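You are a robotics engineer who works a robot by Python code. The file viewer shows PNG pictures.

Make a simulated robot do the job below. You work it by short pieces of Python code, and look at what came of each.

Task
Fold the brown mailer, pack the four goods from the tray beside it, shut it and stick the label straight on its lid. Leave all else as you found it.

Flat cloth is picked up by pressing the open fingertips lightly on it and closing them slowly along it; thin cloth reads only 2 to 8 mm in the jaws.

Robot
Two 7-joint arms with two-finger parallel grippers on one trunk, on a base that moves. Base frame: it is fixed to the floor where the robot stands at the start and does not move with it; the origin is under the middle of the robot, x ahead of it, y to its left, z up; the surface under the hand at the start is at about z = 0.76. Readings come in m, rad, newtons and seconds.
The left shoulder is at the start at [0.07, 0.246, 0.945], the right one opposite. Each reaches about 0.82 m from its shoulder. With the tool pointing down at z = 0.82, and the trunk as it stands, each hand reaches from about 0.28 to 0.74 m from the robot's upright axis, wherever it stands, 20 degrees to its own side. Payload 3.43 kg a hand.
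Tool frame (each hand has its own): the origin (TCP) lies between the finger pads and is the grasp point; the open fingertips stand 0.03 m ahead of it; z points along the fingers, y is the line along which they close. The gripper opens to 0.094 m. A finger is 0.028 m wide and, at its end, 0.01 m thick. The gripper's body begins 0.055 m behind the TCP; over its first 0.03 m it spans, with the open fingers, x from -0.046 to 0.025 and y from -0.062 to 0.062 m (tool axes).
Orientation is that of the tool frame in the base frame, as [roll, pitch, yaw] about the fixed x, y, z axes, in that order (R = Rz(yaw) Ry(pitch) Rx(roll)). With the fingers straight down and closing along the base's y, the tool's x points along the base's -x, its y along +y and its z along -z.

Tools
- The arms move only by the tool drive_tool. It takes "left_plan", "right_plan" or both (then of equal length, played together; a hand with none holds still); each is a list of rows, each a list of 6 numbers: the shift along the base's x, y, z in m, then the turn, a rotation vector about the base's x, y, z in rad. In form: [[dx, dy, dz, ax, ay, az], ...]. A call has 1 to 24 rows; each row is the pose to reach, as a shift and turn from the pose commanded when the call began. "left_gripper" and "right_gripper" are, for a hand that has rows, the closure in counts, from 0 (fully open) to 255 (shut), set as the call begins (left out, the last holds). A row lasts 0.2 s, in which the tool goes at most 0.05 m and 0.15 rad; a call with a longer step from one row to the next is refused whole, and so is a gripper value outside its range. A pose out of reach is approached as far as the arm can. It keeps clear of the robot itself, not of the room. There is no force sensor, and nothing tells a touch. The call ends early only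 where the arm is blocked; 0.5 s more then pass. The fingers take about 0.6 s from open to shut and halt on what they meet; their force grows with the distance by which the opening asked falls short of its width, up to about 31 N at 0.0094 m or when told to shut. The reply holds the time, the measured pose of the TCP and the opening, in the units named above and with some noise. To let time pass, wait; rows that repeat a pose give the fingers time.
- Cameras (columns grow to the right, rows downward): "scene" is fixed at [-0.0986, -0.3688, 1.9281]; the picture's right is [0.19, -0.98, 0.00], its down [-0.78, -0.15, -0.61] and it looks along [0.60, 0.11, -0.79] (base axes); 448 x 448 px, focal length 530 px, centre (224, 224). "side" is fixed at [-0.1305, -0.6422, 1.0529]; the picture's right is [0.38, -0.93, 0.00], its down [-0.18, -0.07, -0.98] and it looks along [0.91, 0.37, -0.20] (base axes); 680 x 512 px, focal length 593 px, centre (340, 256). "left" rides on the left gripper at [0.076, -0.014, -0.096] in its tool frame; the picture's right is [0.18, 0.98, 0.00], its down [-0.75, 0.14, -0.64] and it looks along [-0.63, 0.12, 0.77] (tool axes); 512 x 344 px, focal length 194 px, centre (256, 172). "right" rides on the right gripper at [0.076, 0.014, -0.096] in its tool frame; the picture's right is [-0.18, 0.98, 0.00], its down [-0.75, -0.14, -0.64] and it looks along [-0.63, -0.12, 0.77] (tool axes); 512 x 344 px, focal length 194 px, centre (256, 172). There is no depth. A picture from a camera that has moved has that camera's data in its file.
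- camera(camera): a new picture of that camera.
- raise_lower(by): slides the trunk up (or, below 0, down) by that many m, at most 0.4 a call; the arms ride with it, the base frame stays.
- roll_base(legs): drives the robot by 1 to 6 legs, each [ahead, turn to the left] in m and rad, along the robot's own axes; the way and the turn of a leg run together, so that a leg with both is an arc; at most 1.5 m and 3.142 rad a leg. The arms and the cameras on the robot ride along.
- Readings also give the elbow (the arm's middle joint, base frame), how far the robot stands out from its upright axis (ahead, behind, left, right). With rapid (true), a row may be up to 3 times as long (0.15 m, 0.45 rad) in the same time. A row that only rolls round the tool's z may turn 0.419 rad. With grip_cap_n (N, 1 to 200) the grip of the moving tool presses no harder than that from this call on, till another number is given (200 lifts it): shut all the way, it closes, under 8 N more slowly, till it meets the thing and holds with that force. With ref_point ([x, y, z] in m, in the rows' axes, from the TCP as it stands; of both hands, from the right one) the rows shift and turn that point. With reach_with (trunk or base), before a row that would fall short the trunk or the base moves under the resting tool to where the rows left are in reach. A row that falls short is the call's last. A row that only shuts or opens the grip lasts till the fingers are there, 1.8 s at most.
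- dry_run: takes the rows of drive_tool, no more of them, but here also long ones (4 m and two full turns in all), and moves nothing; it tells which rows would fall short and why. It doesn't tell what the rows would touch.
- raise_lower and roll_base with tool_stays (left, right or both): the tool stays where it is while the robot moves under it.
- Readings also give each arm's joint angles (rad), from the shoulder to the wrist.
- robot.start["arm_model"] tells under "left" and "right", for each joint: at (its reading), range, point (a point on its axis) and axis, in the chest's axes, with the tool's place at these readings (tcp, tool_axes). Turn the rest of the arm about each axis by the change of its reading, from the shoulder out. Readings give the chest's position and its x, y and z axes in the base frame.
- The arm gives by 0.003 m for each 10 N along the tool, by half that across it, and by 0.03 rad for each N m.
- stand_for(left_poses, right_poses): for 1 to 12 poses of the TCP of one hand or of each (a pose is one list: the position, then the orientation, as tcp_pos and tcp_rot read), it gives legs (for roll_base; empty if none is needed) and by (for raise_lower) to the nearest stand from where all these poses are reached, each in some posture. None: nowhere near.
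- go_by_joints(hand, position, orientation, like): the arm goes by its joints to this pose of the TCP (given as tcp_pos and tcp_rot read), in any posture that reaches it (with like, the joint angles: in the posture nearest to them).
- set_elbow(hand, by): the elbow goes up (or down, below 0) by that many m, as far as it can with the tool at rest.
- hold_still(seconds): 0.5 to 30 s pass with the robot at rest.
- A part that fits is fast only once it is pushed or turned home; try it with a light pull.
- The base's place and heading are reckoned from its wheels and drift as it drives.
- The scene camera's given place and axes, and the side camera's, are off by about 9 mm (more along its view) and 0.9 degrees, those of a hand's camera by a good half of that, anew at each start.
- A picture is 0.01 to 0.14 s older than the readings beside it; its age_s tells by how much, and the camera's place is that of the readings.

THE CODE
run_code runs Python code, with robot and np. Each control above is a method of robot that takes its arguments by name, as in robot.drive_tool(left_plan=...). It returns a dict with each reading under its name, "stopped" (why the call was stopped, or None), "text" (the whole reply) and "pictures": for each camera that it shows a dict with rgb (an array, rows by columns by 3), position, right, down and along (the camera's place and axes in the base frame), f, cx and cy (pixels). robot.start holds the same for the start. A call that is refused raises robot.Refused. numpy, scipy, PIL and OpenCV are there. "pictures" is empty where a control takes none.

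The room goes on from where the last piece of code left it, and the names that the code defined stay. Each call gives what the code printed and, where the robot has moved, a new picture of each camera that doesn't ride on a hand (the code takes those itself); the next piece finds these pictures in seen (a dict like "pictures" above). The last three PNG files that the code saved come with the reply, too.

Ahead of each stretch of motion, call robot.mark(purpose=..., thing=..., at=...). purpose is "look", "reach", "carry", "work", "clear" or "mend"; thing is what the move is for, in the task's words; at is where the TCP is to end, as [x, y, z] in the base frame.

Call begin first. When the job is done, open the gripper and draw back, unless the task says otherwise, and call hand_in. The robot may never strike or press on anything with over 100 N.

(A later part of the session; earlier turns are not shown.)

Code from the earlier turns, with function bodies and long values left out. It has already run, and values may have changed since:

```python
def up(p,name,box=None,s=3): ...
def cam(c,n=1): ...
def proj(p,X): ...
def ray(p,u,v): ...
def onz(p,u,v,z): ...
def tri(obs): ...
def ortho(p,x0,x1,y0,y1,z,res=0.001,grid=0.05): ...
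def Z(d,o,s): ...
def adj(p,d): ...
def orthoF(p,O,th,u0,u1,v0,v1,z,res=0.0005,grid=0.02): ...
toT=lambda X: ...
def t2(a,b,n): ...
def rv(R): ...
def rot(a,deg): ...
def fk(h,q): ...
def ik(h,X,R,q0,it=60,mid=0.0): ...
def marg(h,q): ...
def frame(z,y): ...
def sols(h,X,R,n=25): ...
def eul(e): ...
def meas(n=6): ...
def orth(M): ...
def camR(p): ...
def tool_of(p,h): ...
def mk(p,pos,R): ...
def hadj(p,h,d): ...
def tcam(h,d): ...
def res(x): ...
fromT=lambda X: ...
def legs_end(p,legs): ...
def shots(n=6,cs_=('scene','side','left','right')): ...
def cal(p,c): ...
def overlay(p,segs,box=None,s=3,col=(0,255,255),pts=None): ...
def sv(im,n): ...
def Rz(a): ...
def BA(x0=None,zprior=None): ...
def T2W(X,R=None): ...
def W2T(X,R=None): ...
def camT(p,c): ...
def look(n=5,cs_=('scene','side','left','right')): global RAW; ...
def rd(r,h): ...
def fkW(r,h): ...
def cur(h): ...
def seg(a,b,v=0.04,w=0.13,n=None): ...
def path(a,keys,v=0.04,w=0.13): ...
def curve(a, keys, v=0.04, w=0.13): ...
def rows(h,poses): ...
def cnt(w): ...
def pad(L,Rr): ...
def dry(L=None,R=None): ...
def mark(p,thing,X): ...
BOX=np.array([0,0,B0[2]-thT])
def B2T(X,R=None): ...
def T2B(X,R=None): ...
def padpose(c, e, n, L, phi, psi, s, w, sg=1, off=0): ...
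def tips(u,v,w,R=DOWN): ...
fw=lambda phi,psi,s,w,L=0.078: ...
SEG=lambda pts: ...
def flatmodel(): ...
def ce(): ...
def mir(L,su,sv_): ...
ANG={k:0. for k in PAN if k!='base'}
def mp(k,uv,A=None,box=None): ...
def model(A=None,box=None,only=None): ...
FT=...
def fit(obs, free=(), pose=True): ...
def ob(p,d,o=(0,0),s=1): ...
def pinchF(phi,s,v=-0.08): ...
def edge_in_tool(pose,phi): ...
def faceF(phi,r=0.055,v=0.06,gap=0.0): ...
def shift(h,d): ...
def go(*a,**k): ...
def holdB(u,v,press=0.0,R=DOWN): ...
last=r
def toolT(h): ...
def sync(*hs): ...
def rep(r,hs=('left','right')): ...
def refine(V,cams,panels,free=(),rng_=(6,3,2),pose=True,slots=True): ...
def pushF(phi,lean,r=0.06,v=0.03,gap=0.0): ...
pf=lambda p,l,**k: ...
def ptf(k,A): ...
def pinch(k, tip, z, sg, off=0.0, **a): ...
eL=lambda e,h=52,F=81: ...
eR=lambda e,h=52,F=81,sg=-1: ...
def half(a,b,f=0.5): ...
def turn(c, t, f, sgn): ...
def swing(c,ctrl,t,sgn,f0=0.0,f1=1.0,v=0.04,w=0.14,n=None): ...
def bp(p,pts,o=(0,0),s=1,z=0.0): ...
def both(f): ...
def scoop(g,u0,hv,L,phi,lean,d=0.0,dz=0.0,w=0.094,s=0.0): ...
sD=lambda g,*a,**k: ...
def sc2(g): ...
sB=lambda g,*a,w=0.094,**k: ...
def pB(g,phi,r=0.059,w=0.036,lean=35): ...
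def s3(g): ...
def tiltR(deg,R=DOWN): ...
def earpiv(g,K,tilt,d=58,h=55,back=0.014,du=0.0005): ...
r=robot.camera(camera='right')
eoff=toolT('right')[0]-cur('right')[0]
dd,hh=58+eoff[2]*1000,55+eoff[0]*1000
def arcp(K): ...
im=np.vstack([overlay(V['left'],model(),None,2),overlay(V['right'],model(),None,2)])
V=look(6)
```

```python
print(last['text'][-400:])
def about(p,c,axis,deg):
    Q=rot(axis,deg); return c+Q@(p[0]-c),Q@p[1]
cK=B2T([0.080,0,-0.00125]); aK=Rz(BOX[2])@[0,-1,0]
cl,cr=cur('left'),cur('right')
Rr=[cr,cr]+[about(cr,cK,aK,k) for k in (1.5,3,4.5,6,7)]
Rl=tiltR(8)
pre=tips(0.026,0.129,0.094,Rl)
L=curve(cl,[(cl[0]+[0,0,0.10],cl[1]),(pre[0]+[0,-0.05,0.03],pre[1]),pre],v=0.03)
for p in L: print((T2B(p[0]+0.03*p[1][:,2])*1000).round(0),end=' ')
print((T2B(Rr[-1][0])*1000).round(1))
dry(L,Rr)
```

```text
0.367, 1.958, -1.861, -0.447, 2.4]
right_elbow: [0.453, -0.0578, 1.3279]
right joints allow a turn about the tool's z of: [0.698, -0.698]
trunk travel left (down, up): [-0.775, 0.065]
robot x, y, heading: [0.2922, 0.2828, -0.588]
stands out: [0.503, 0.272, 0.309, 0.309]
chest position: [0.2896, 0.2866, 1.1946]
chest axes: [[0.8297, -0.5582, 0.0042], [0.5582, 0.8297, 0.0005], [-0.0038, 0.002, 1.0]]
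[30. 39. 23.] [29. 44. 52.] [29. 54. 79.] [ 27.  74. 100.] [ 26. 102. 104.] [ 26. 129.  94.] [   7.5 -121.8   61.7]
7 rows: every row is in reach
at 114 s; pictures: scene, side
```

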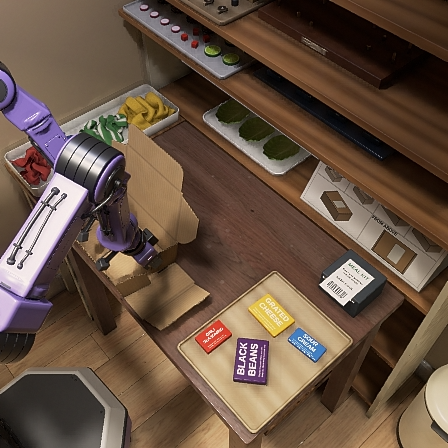

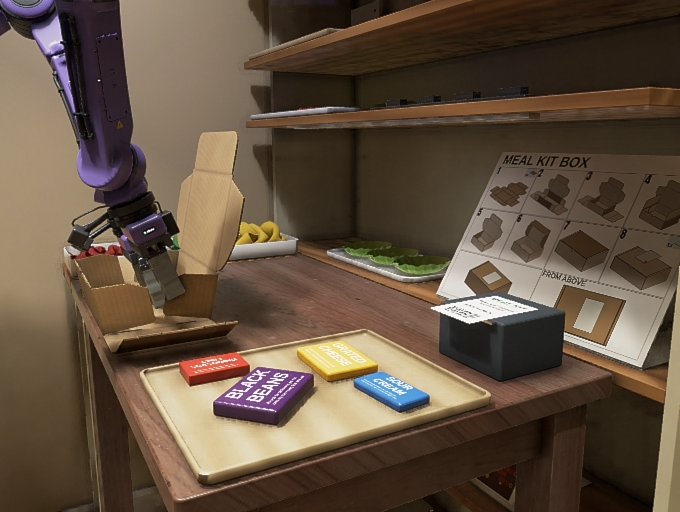

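```python
mark('reach','left back ear of the mailer',pre[0])
go(L,Rr,lw=0.046,rw=0.0,grip_cap_n=200)
V=look(5); ANG.update(K=86)
sv(overlay(V['side'],model(),(0,60,400,400),2.5),'b.png')
im=np.vstack([overlay(V['left'],model(),None,2),overlay(V['right'],model(),None,2)]); sv(im,'c.png')
```

```text
t 116.2 chest z 1.1947
left: B[ 20.  130.4 121.9] err[-1.8  1.4 -1.8] rd[-0.4  0.1 -0.7] deg[-0.3 -0.1 -0.2] w=0.0461 q=[2.17, 0.29, 0.46, 1.91, -1.1, -0.64, 1.29] elb=[-0.2   0.3   1.33]
right: B[   7.8 -122.    62.5] err[ 0.3 -0.2  0.8] rd[0.6 0.5 3.1] deg[ 0.1 -0.5 -0. ] w=0.0027 q=[2.06, -0.08, 0.42, 2.01, -2.11, -0.7, 2.7] elb=[-0.15 -0.22  1.31]
at 116 s; pictures: scene, side, b.png, c.png
```

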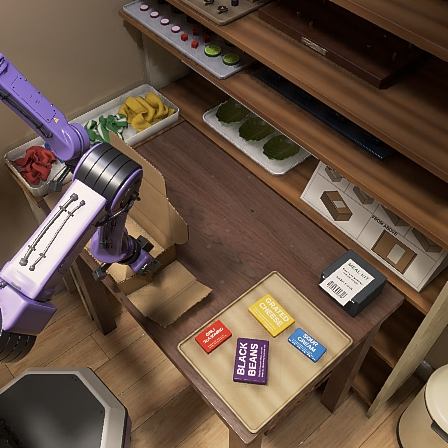

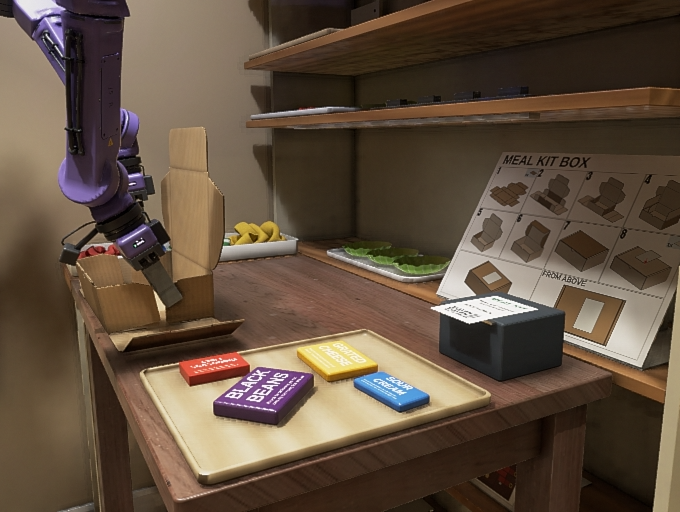

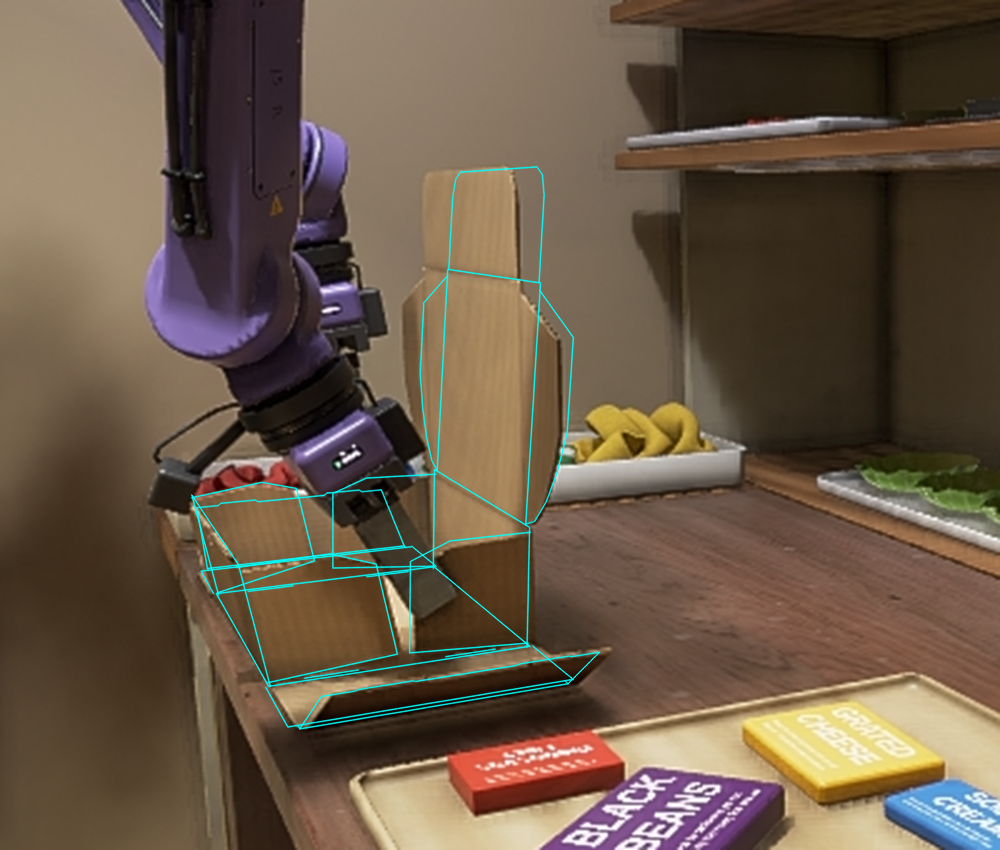

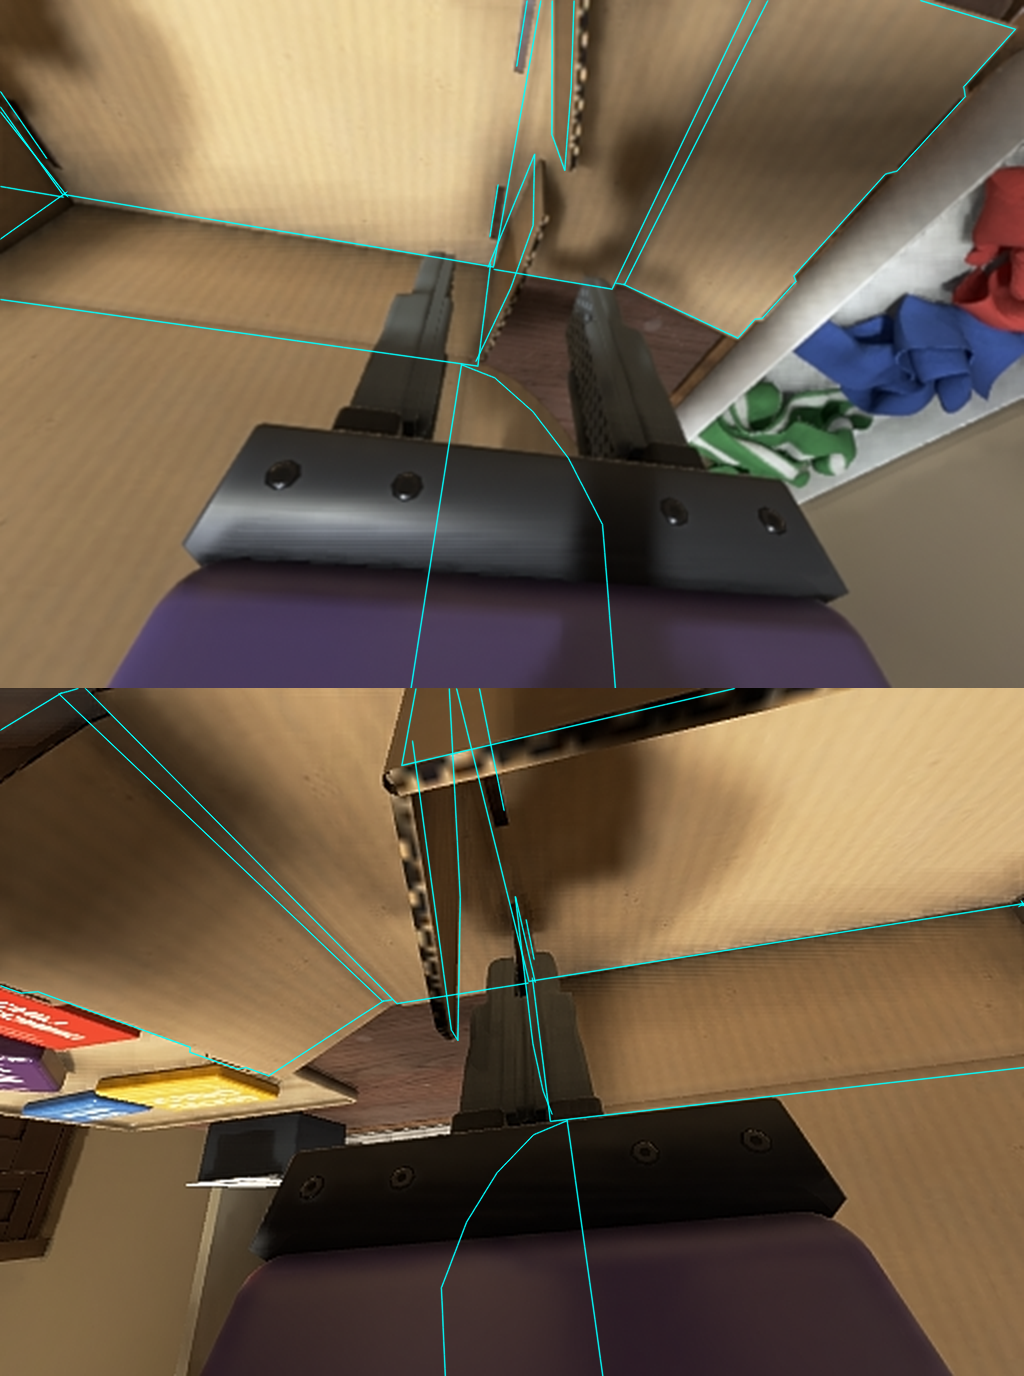

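```python
up(V['left'],'a.png',(0,0,400,220),3)
up(V['right'],'c.png',(130,0,512,230),3)
up(V['side'],'b.png',(70,110,270,360),4)
print(FT)
```

```text
{'s1': ('base', (-59.3, -118.7)), 's2': ('base', (-26.8, -118.7)), 's3': ('base', (26.8, -118.7)), 's4': ('base', (59.3, -118.7)), 'l1': ('base', (-59.3, 118.7)), 'l2': ('base', (-26.8, 118.7)), 'l3': ('base', (26.8, 118.7)), 'l4': ('base', (59.3, 118.7))}
at 116 s; pictures: a.png, c.png, b.png
```

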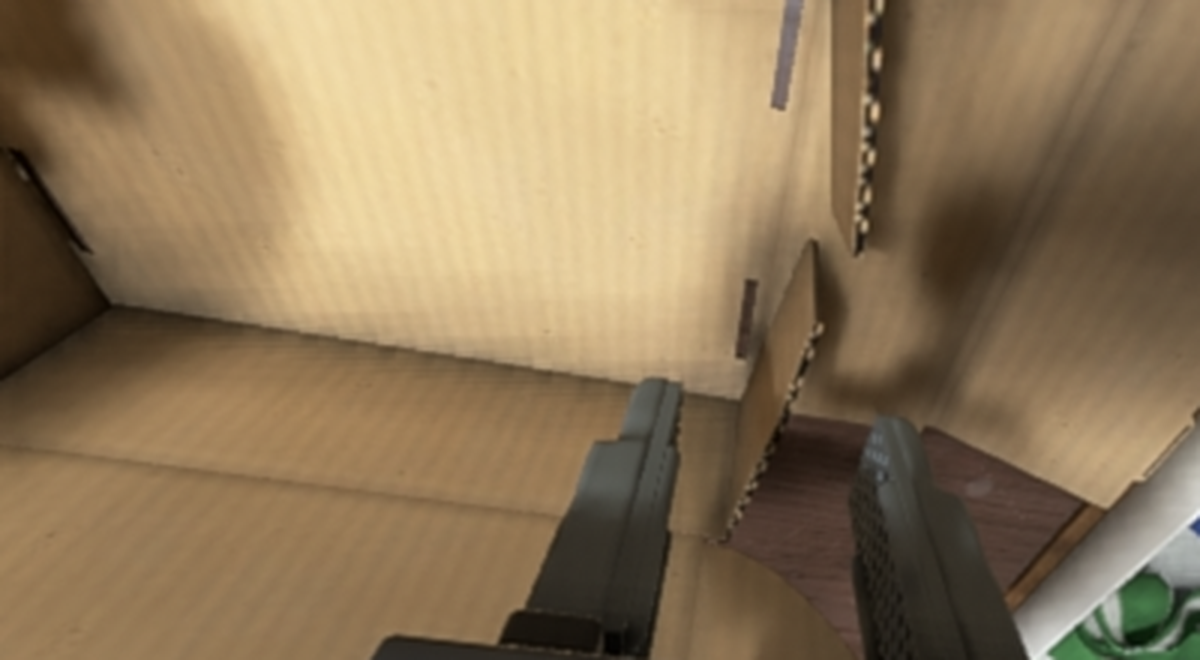

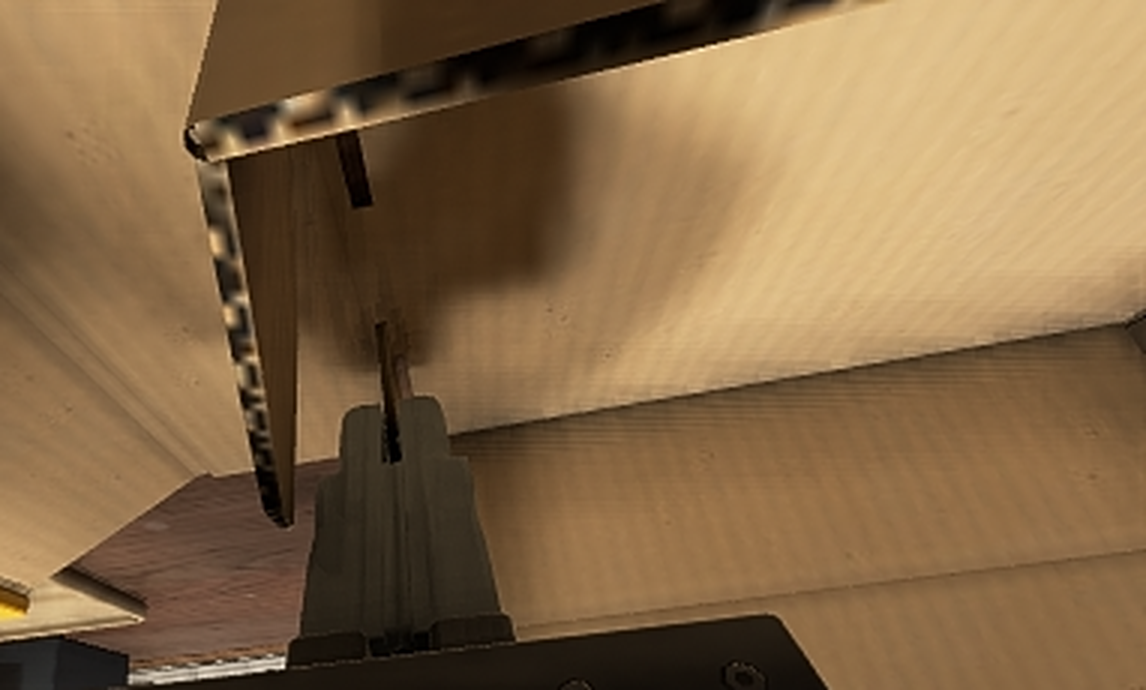

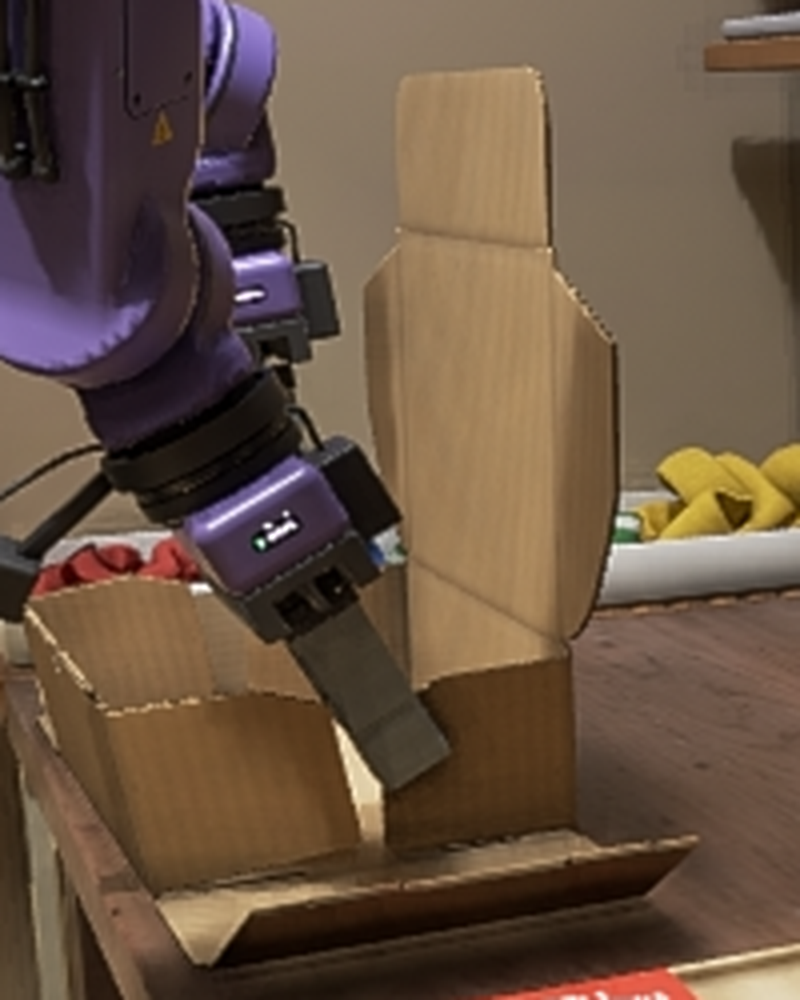

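```python
o=ob(V['left'],{'l2':(778,108),'l3':(751,280),'l4':(741,358),'s4':(88,252),'s3':(15,150)},(0,0),3)+ob(V['right'],{'s2':(362,207)},(130,0),3)
fit(o)
o=ob(V['side'],{('K',(160.5,-121.8)):(568,642),('lid',(317,-113.5)):(551,250),('lid',(317,113.5)):(398,229),('dR',(287.6,-182)):(615,344),('eKR',(83,-198.4)):(388,846),('eKR',(83,-121.8)):(575,826)},(70,110),4)
fit(o,free=['K','lid'],pose=False)
o=ob(V['left'],{('eKL',(83,198.4)):(812,240),('eKL',(141.8,198.4)):(818,326),('K',(160.5,121.8)):(722,540),('eFL',(-141.8,198.4)):(857,252)},(0,0),3)
fit(o,free=['eKL','eFL'],pose=False)
sv(overlay(V['side'],model(),(70,110,270,360),4),'b.png')
im=np.vstack([overlay(V['left'],model(),None,2),overlay(V['right'],model(),None,2)]); sv(im,'c.png')
```

```text
BOX [-0.0494  0.0177] 1.24 {} res [-0.8, -1.0, -0.3, 0.3, -0.8, 0.2, -0.6, 0.4, 0.2, 0.7, 3.7, -0.8]
BOX [-0.0494  0.0177] 1.24 {'K': np.float64(88.1), 'lid': np.float64(1.0)} res [0.7, -0.3, 0.1, 0.1, 0.5, 0.0, -0.7, -1.6, -0.1, 0.5, 0.1, -0.3]
BOX [-0.0494  0.0177] 1.24 {'eKL': np.float64(77.4), 'eFL': np.float64(74.5)} res [0.6, -1.8, -0.5, 2.3, 0.6, 2.3, 0.1, 2.5]
at 116 s; pictures: b.png, c.png
```

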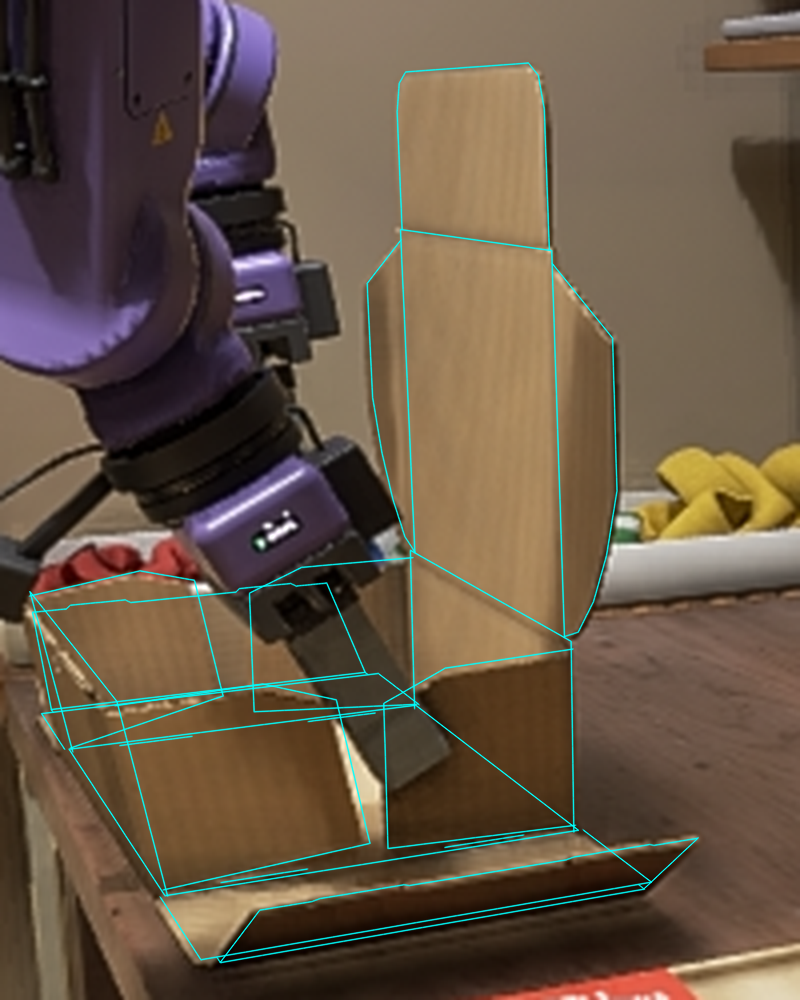

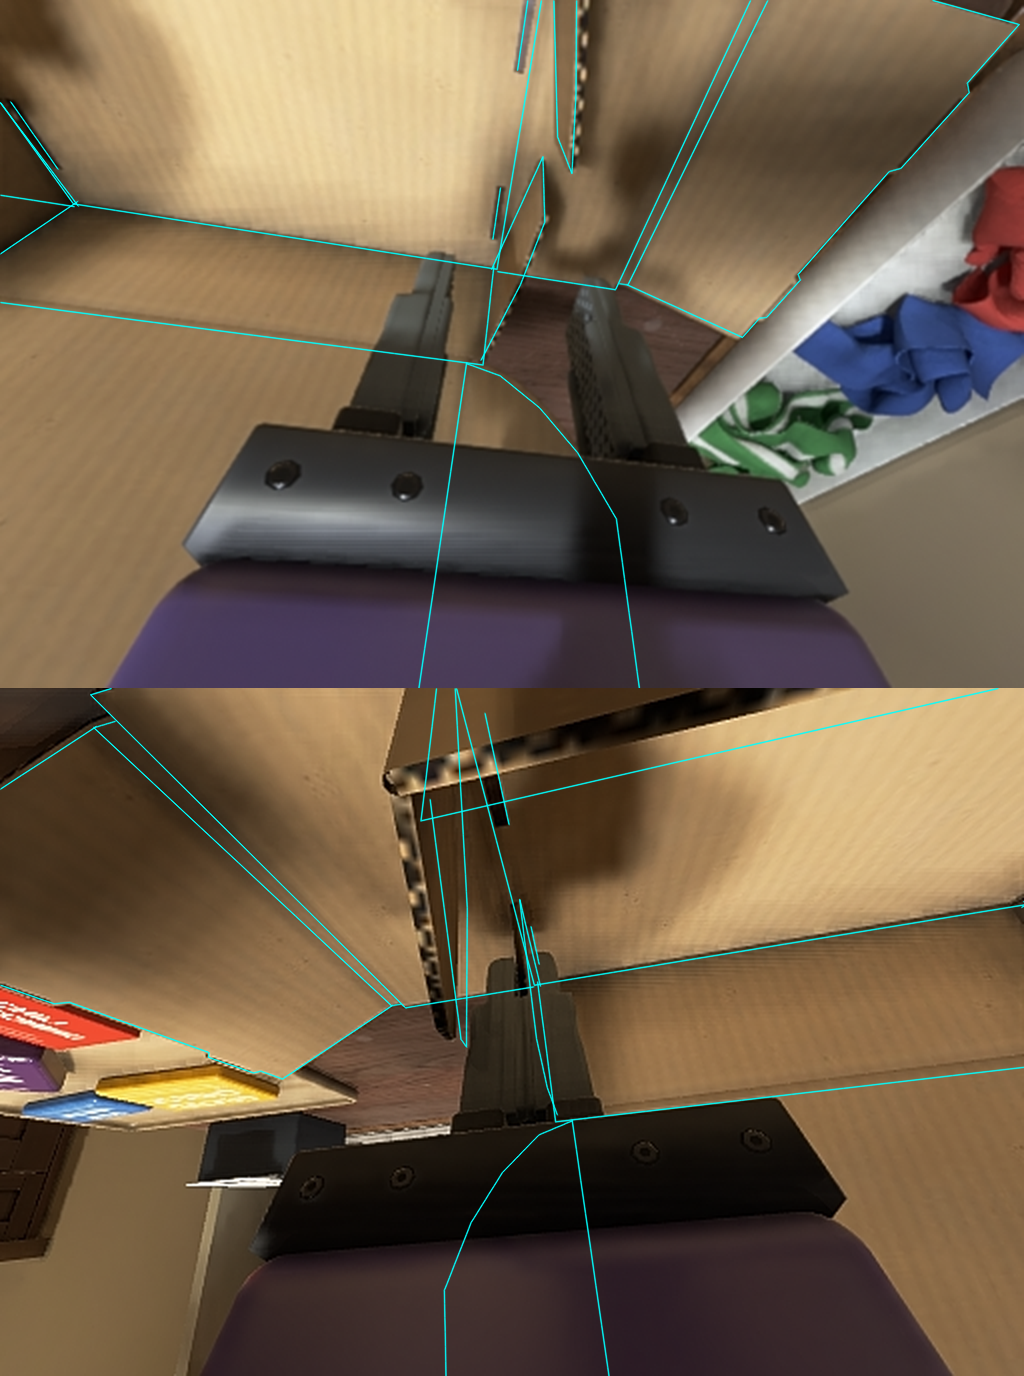

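```python
ANG['F']=78.5
cl=cur('left')
g0=holdB(0.024,0.1225,0.001,Rl); g1=holdB(0.024,0.1225,0.009,Rl)
L=curve(cl,[tips(0.025,0.128,0.04,Rl),tips(0.024,0.1235,0.012,Rl)],v=0.028)+seg(tips(0.024,0.1235,0.012,Rl),g0,n=1)
mark('reach','left back ear of the mailer',g1[0])
go(L,None,quiet=True)
go([g0,g0,g0,g1,g1],None,lw=0.0)
V=look(4); ANG['eKL']=90
sv(overlay(V['side'],model(),(70,110,270,360),4),'b.png')
im=np.vstack([overlay(V['left'],model(),None,2),overlay(V['right'],model(),None,2)]); sv(im,'c.png')
```

```text
t 118.7 chest z 1.1933
left: B[ 17.5 123.4  32.5] err[-2.4  0.9 11.2] rd[ 0.3 -0.9 11.5] deg[ 0.  -0.3  0.1] w=0.0066 q=[1.94, 0.15, 0.4, 1.74, -1.28, -0.49, 1.42] elb=[-0.17  0.27  1.27]
right: B[   1.6 -121.6   62.9] err[-0.5  1.4  1.2] rd[-0.7  0.1  1.2] deg[ 0.1 -0.5  0. ] w=0.0027 q=[2.06, -0.07, 0.42, 2.01, -2.11, -0.7, 2.69] elb=[-0.15 -0.23  1.3 ]
at 119 s; pictures: scene, side, b.png, c.png
```

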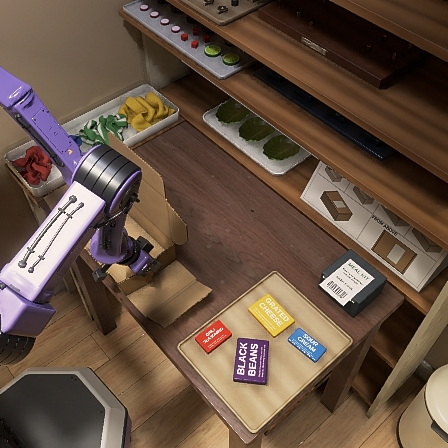

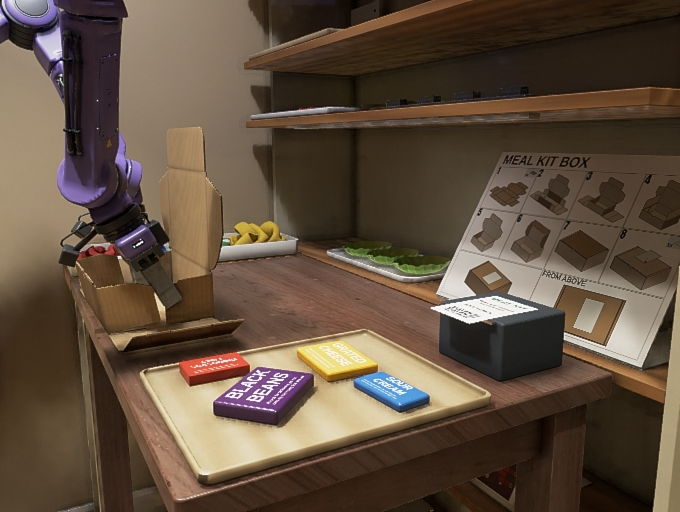

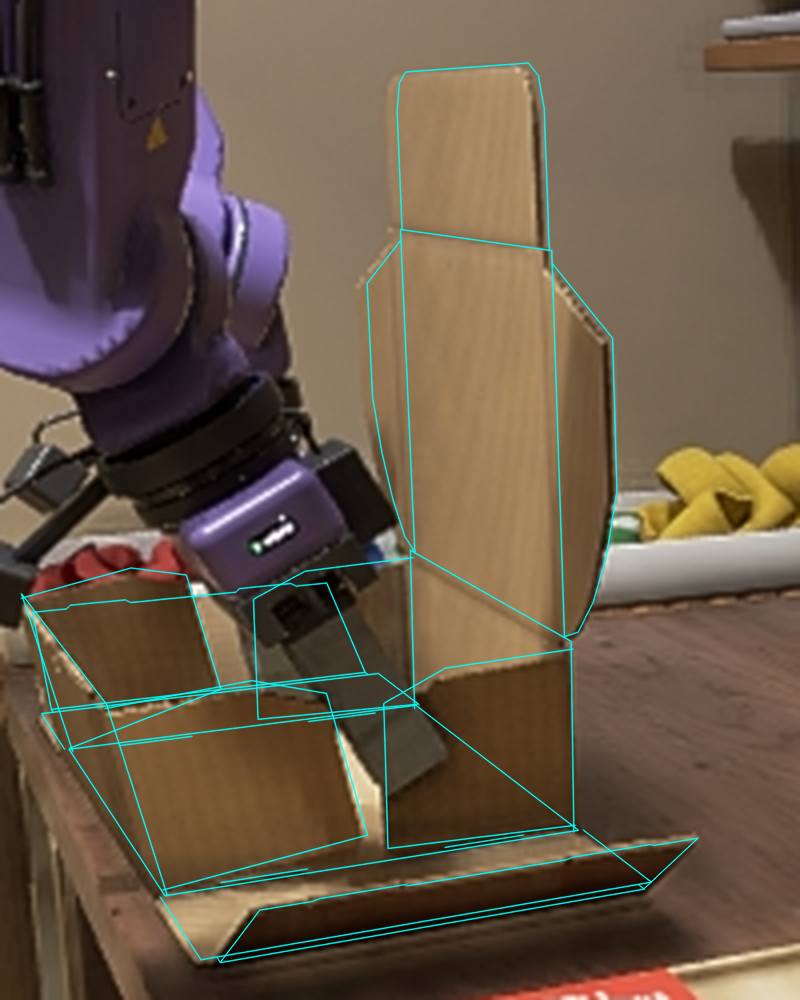

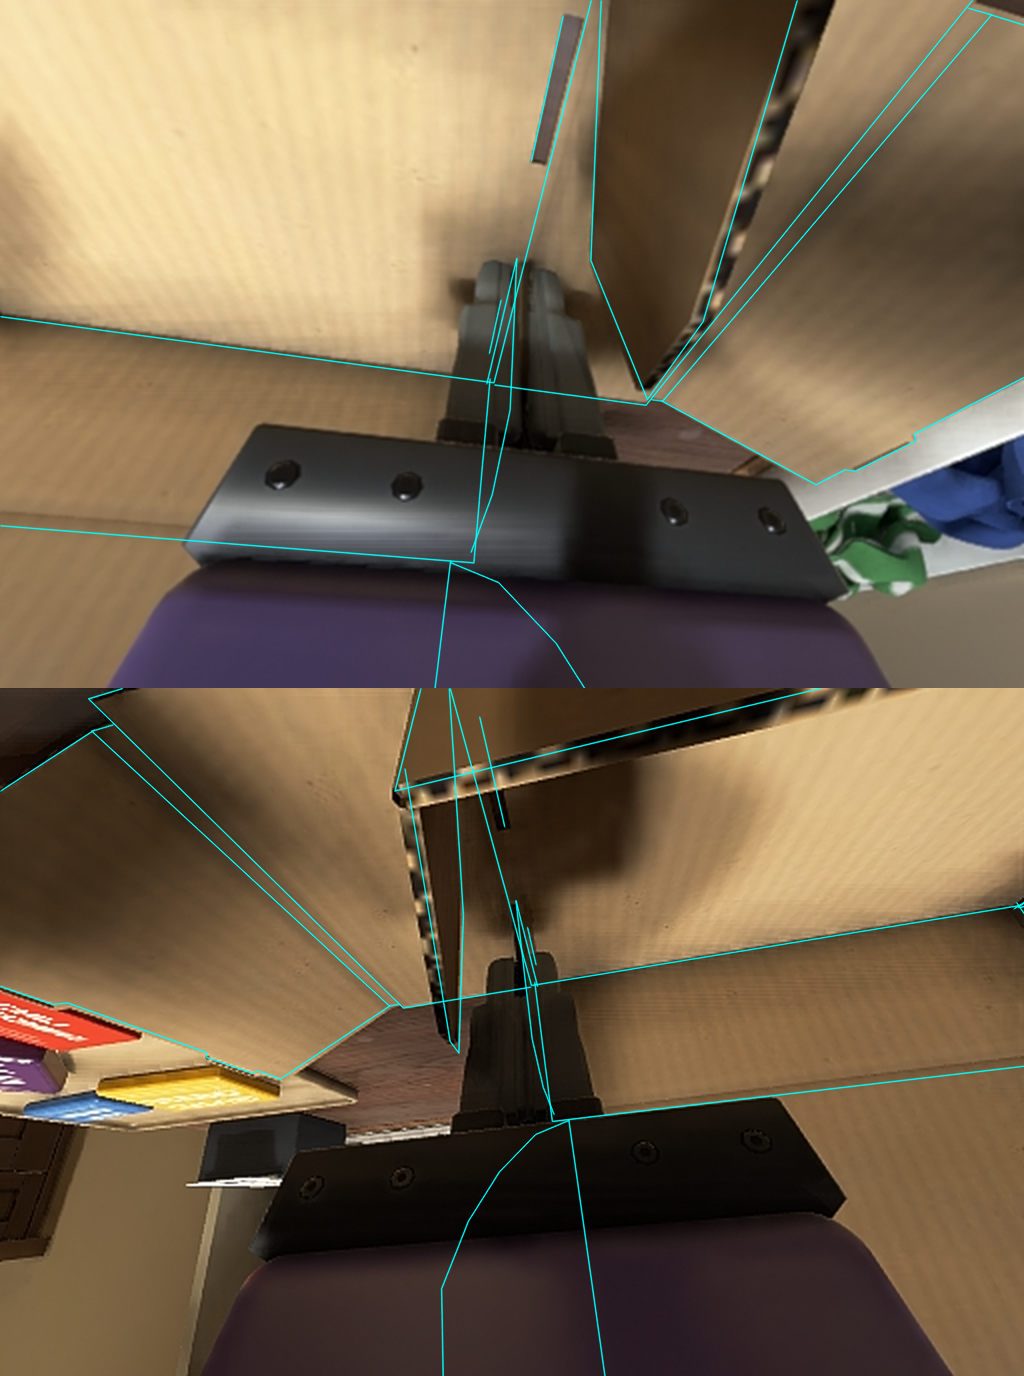

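```python
r=robot.dry_run(left_plan=[[0,0,0,0,0,0]]); print(r.keys(), r.get('left_width'))
r=robot.camera(camera='left'); print(r['text'])
V=look(8,('left',))
up(V['left'],'a.png',(210,110,320,240),8)
```

```text
dict_keys(['stopped', 'text', 'every row is in reach', 'pictures']) None
taken
at 119 s; pictures: scene, side, a.png
```

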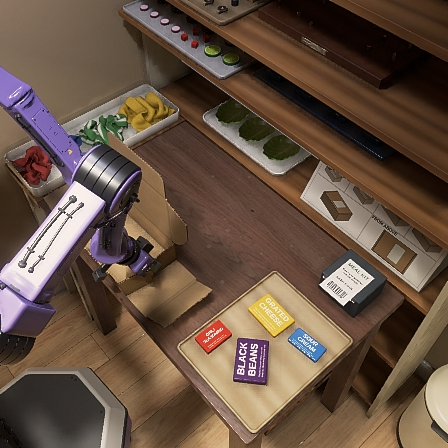

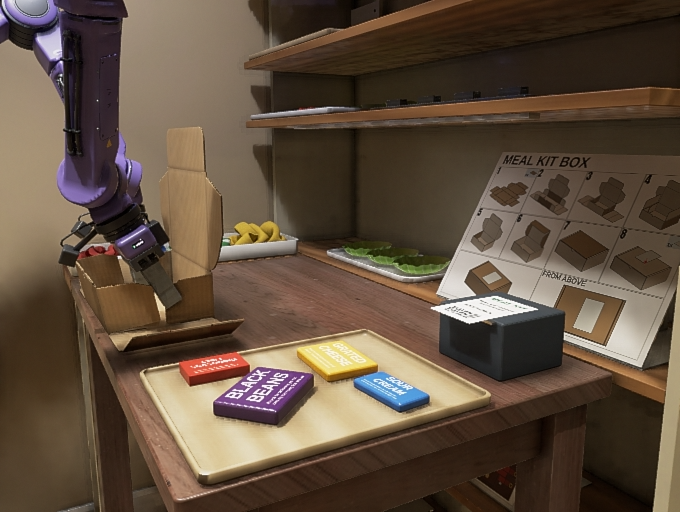

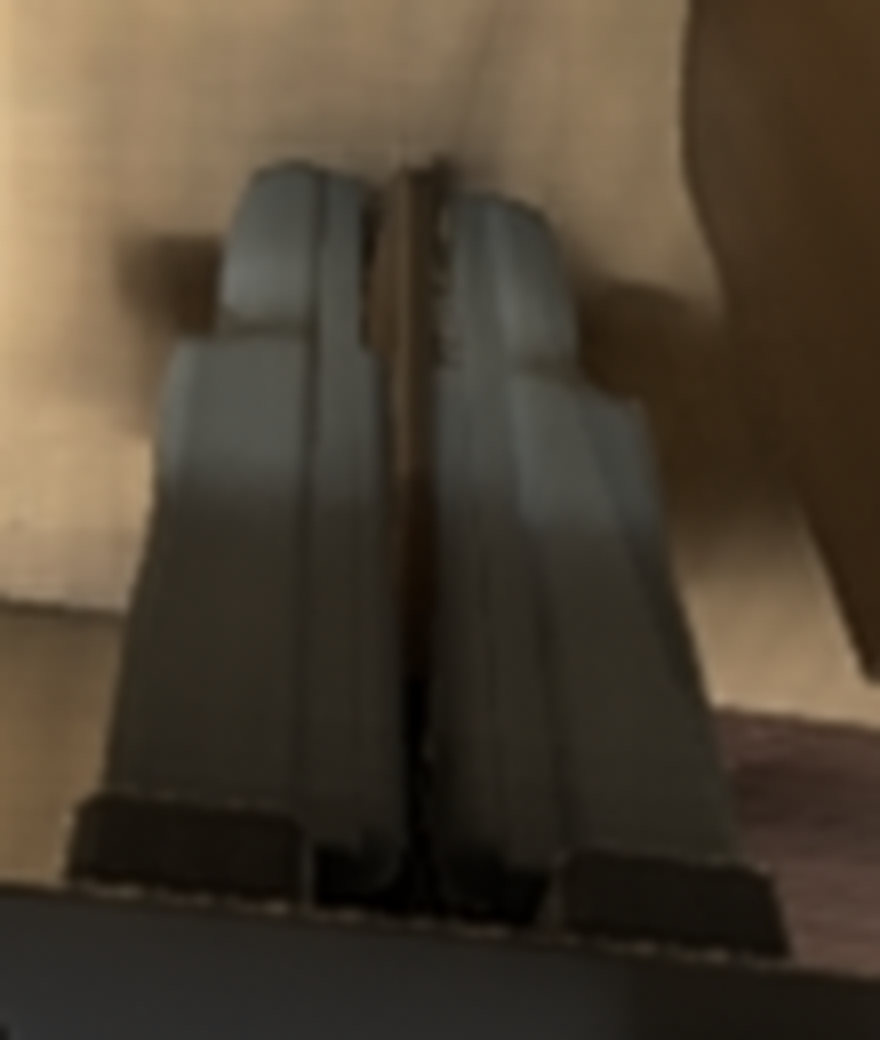

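```python
gU=holdB(0.024,0.1222,-0.0022,Rl); g1=holdB(0.024,0.1222,0.008,Rl)
go([gU,gU,gU,g1,g1],None)
V=look(4)
up(V['left'],'a.png',(210,110,320,240),6)
sv(overlay(V['side'],model(),(70,110,270,360),4),'b.png')
```

```text
t 119.8 chest z 1.1935
left: B[ 17.1 123.6  32.6] err[-2.7  1.4 10.3] rd[-0.1 -0.4 10.5] deg[ 0.  -0.2  0.1] w=0.0066 q=[1.94, 0.15, 0.4, 1.74, -1.28, -0.49, 1.42] elb=[-0.17  0.27  1.27]
right: B[   2.6 -121.1   63.4] err[0.5 1.8 1.7] rd[0.2 1.8 2.1] deg[ 0.1 -0.5 -0.2] w=0.0027 q=[2.06, -0.08, 0.42, 2.01, -2.1, -0.7, 2.69] elb=[-0.15 -0.22  1.31]
at 120 s; pictures: scene, side, a.png, b.png
```

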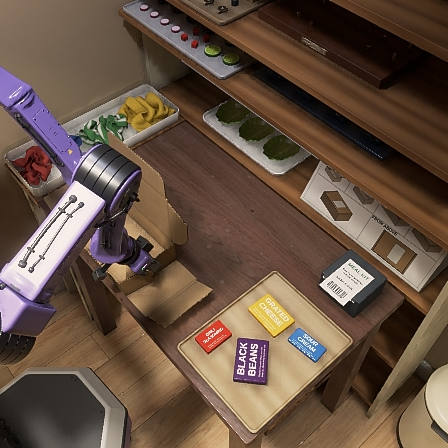

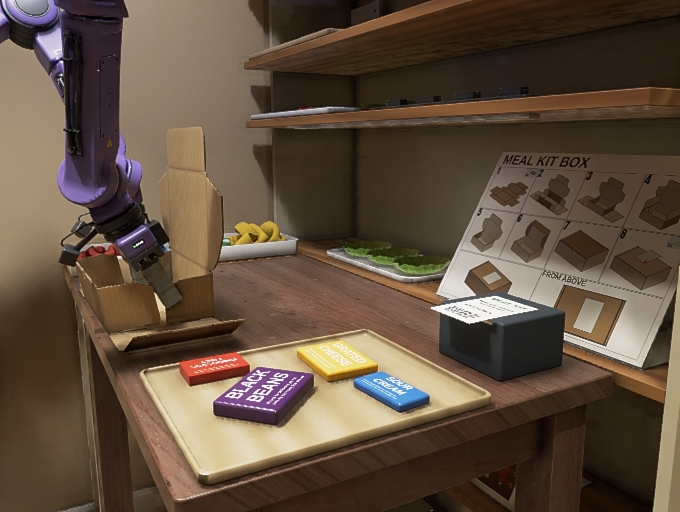

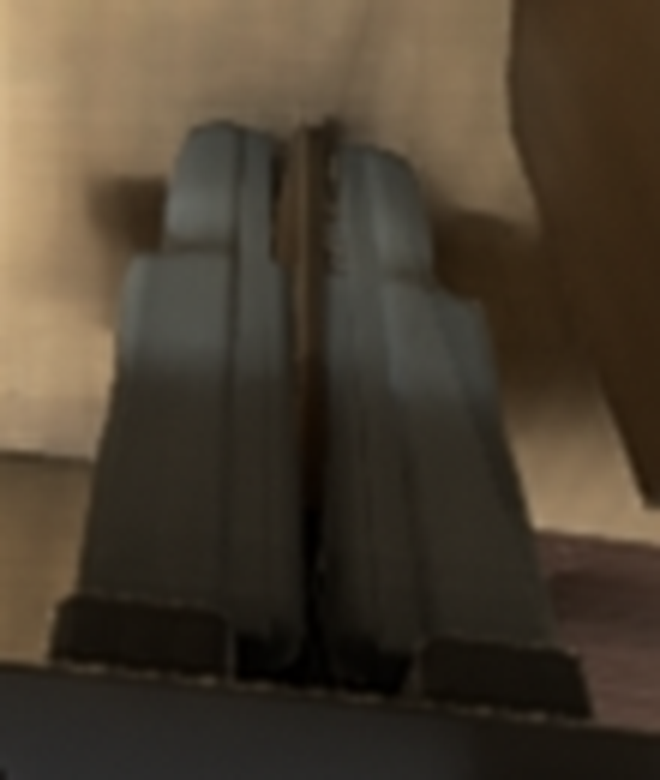

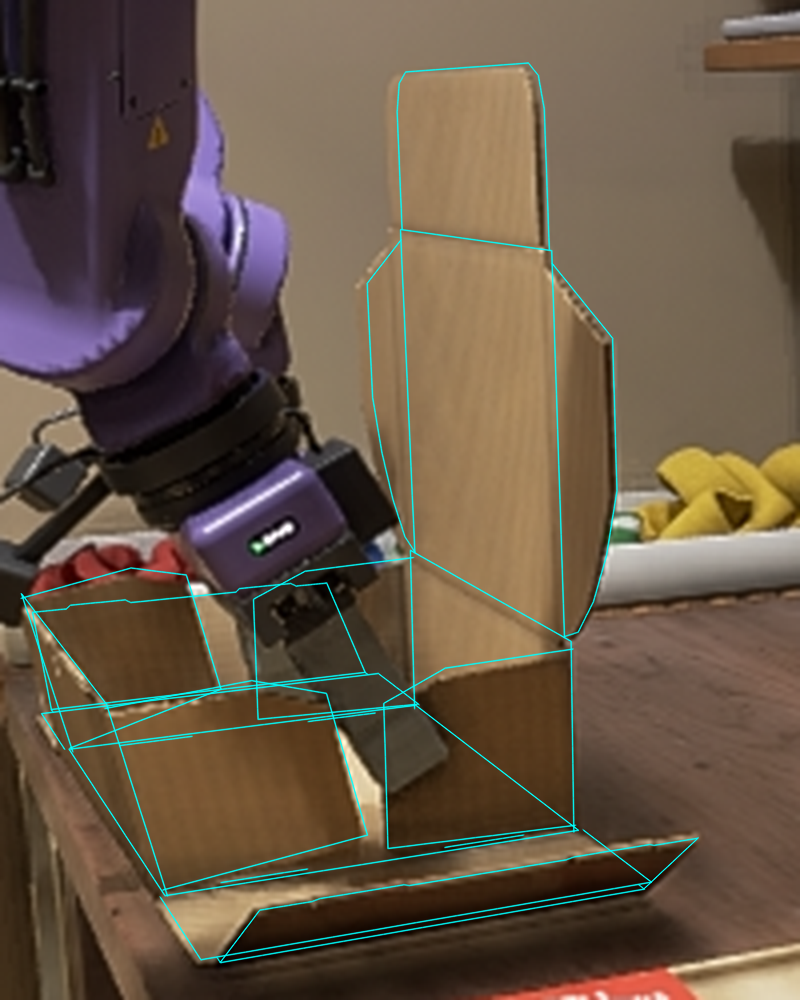

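```python
cK=B2T([0.0805,0,-0.00125]); aK=Rz(BOX[2])@[0,-1,0]
cl,cr=cur('left'),cur('right')
mark('work','back wall of the mailer',about(cr,cK,aK,-4.2)[0])
gl=holdB(0.024,0.1222,0.003,Rl)
go([gl,gl,gl],[cr,about(cr,cK,aK,-2.1),about(cr,cK,aK,-4.2)],lw=0.014,quiet=True)
go([gl,gl,g1,g1],None,lw=0.0)
V=look(5); ANG.update(K=85.4,lid=0)
sv(overlay(V['side'],model(),(70,110,270,360),4),'b.png')
im=np.vstack([overlay(V['left'],model(),None,2),overlay(V['right'],model(),None,2)]); sv(im,'c.png')
```

```text
t 122.0 chest z 1.1934
left: B[ 16.8 121.3  32.7] err[-3.  -0.9 10.4] rd[-1.8 -2.5 10.6] deg[ 0.  -0.4  0.2] w=0.0064 q=[1.94, 0.14, 0.39, 1.75, -1.28, -0.48, 1.43] elb=[-0.17  0.27  1.27]
right: B[   5.7 -121.4   67.9] err[-1.3  1.5  0.7] rd[-0.7  1.6  1.8] deg[-0.  -0.4 -0.1] w=0.0027 q=[2.11, -0.11, 0.39, 1.98, -1.97, -0.55, 2.52] elb=[-0.16 -0.22  1.32]
at 122 s; pictures: scene, side, b.png, c.png
```

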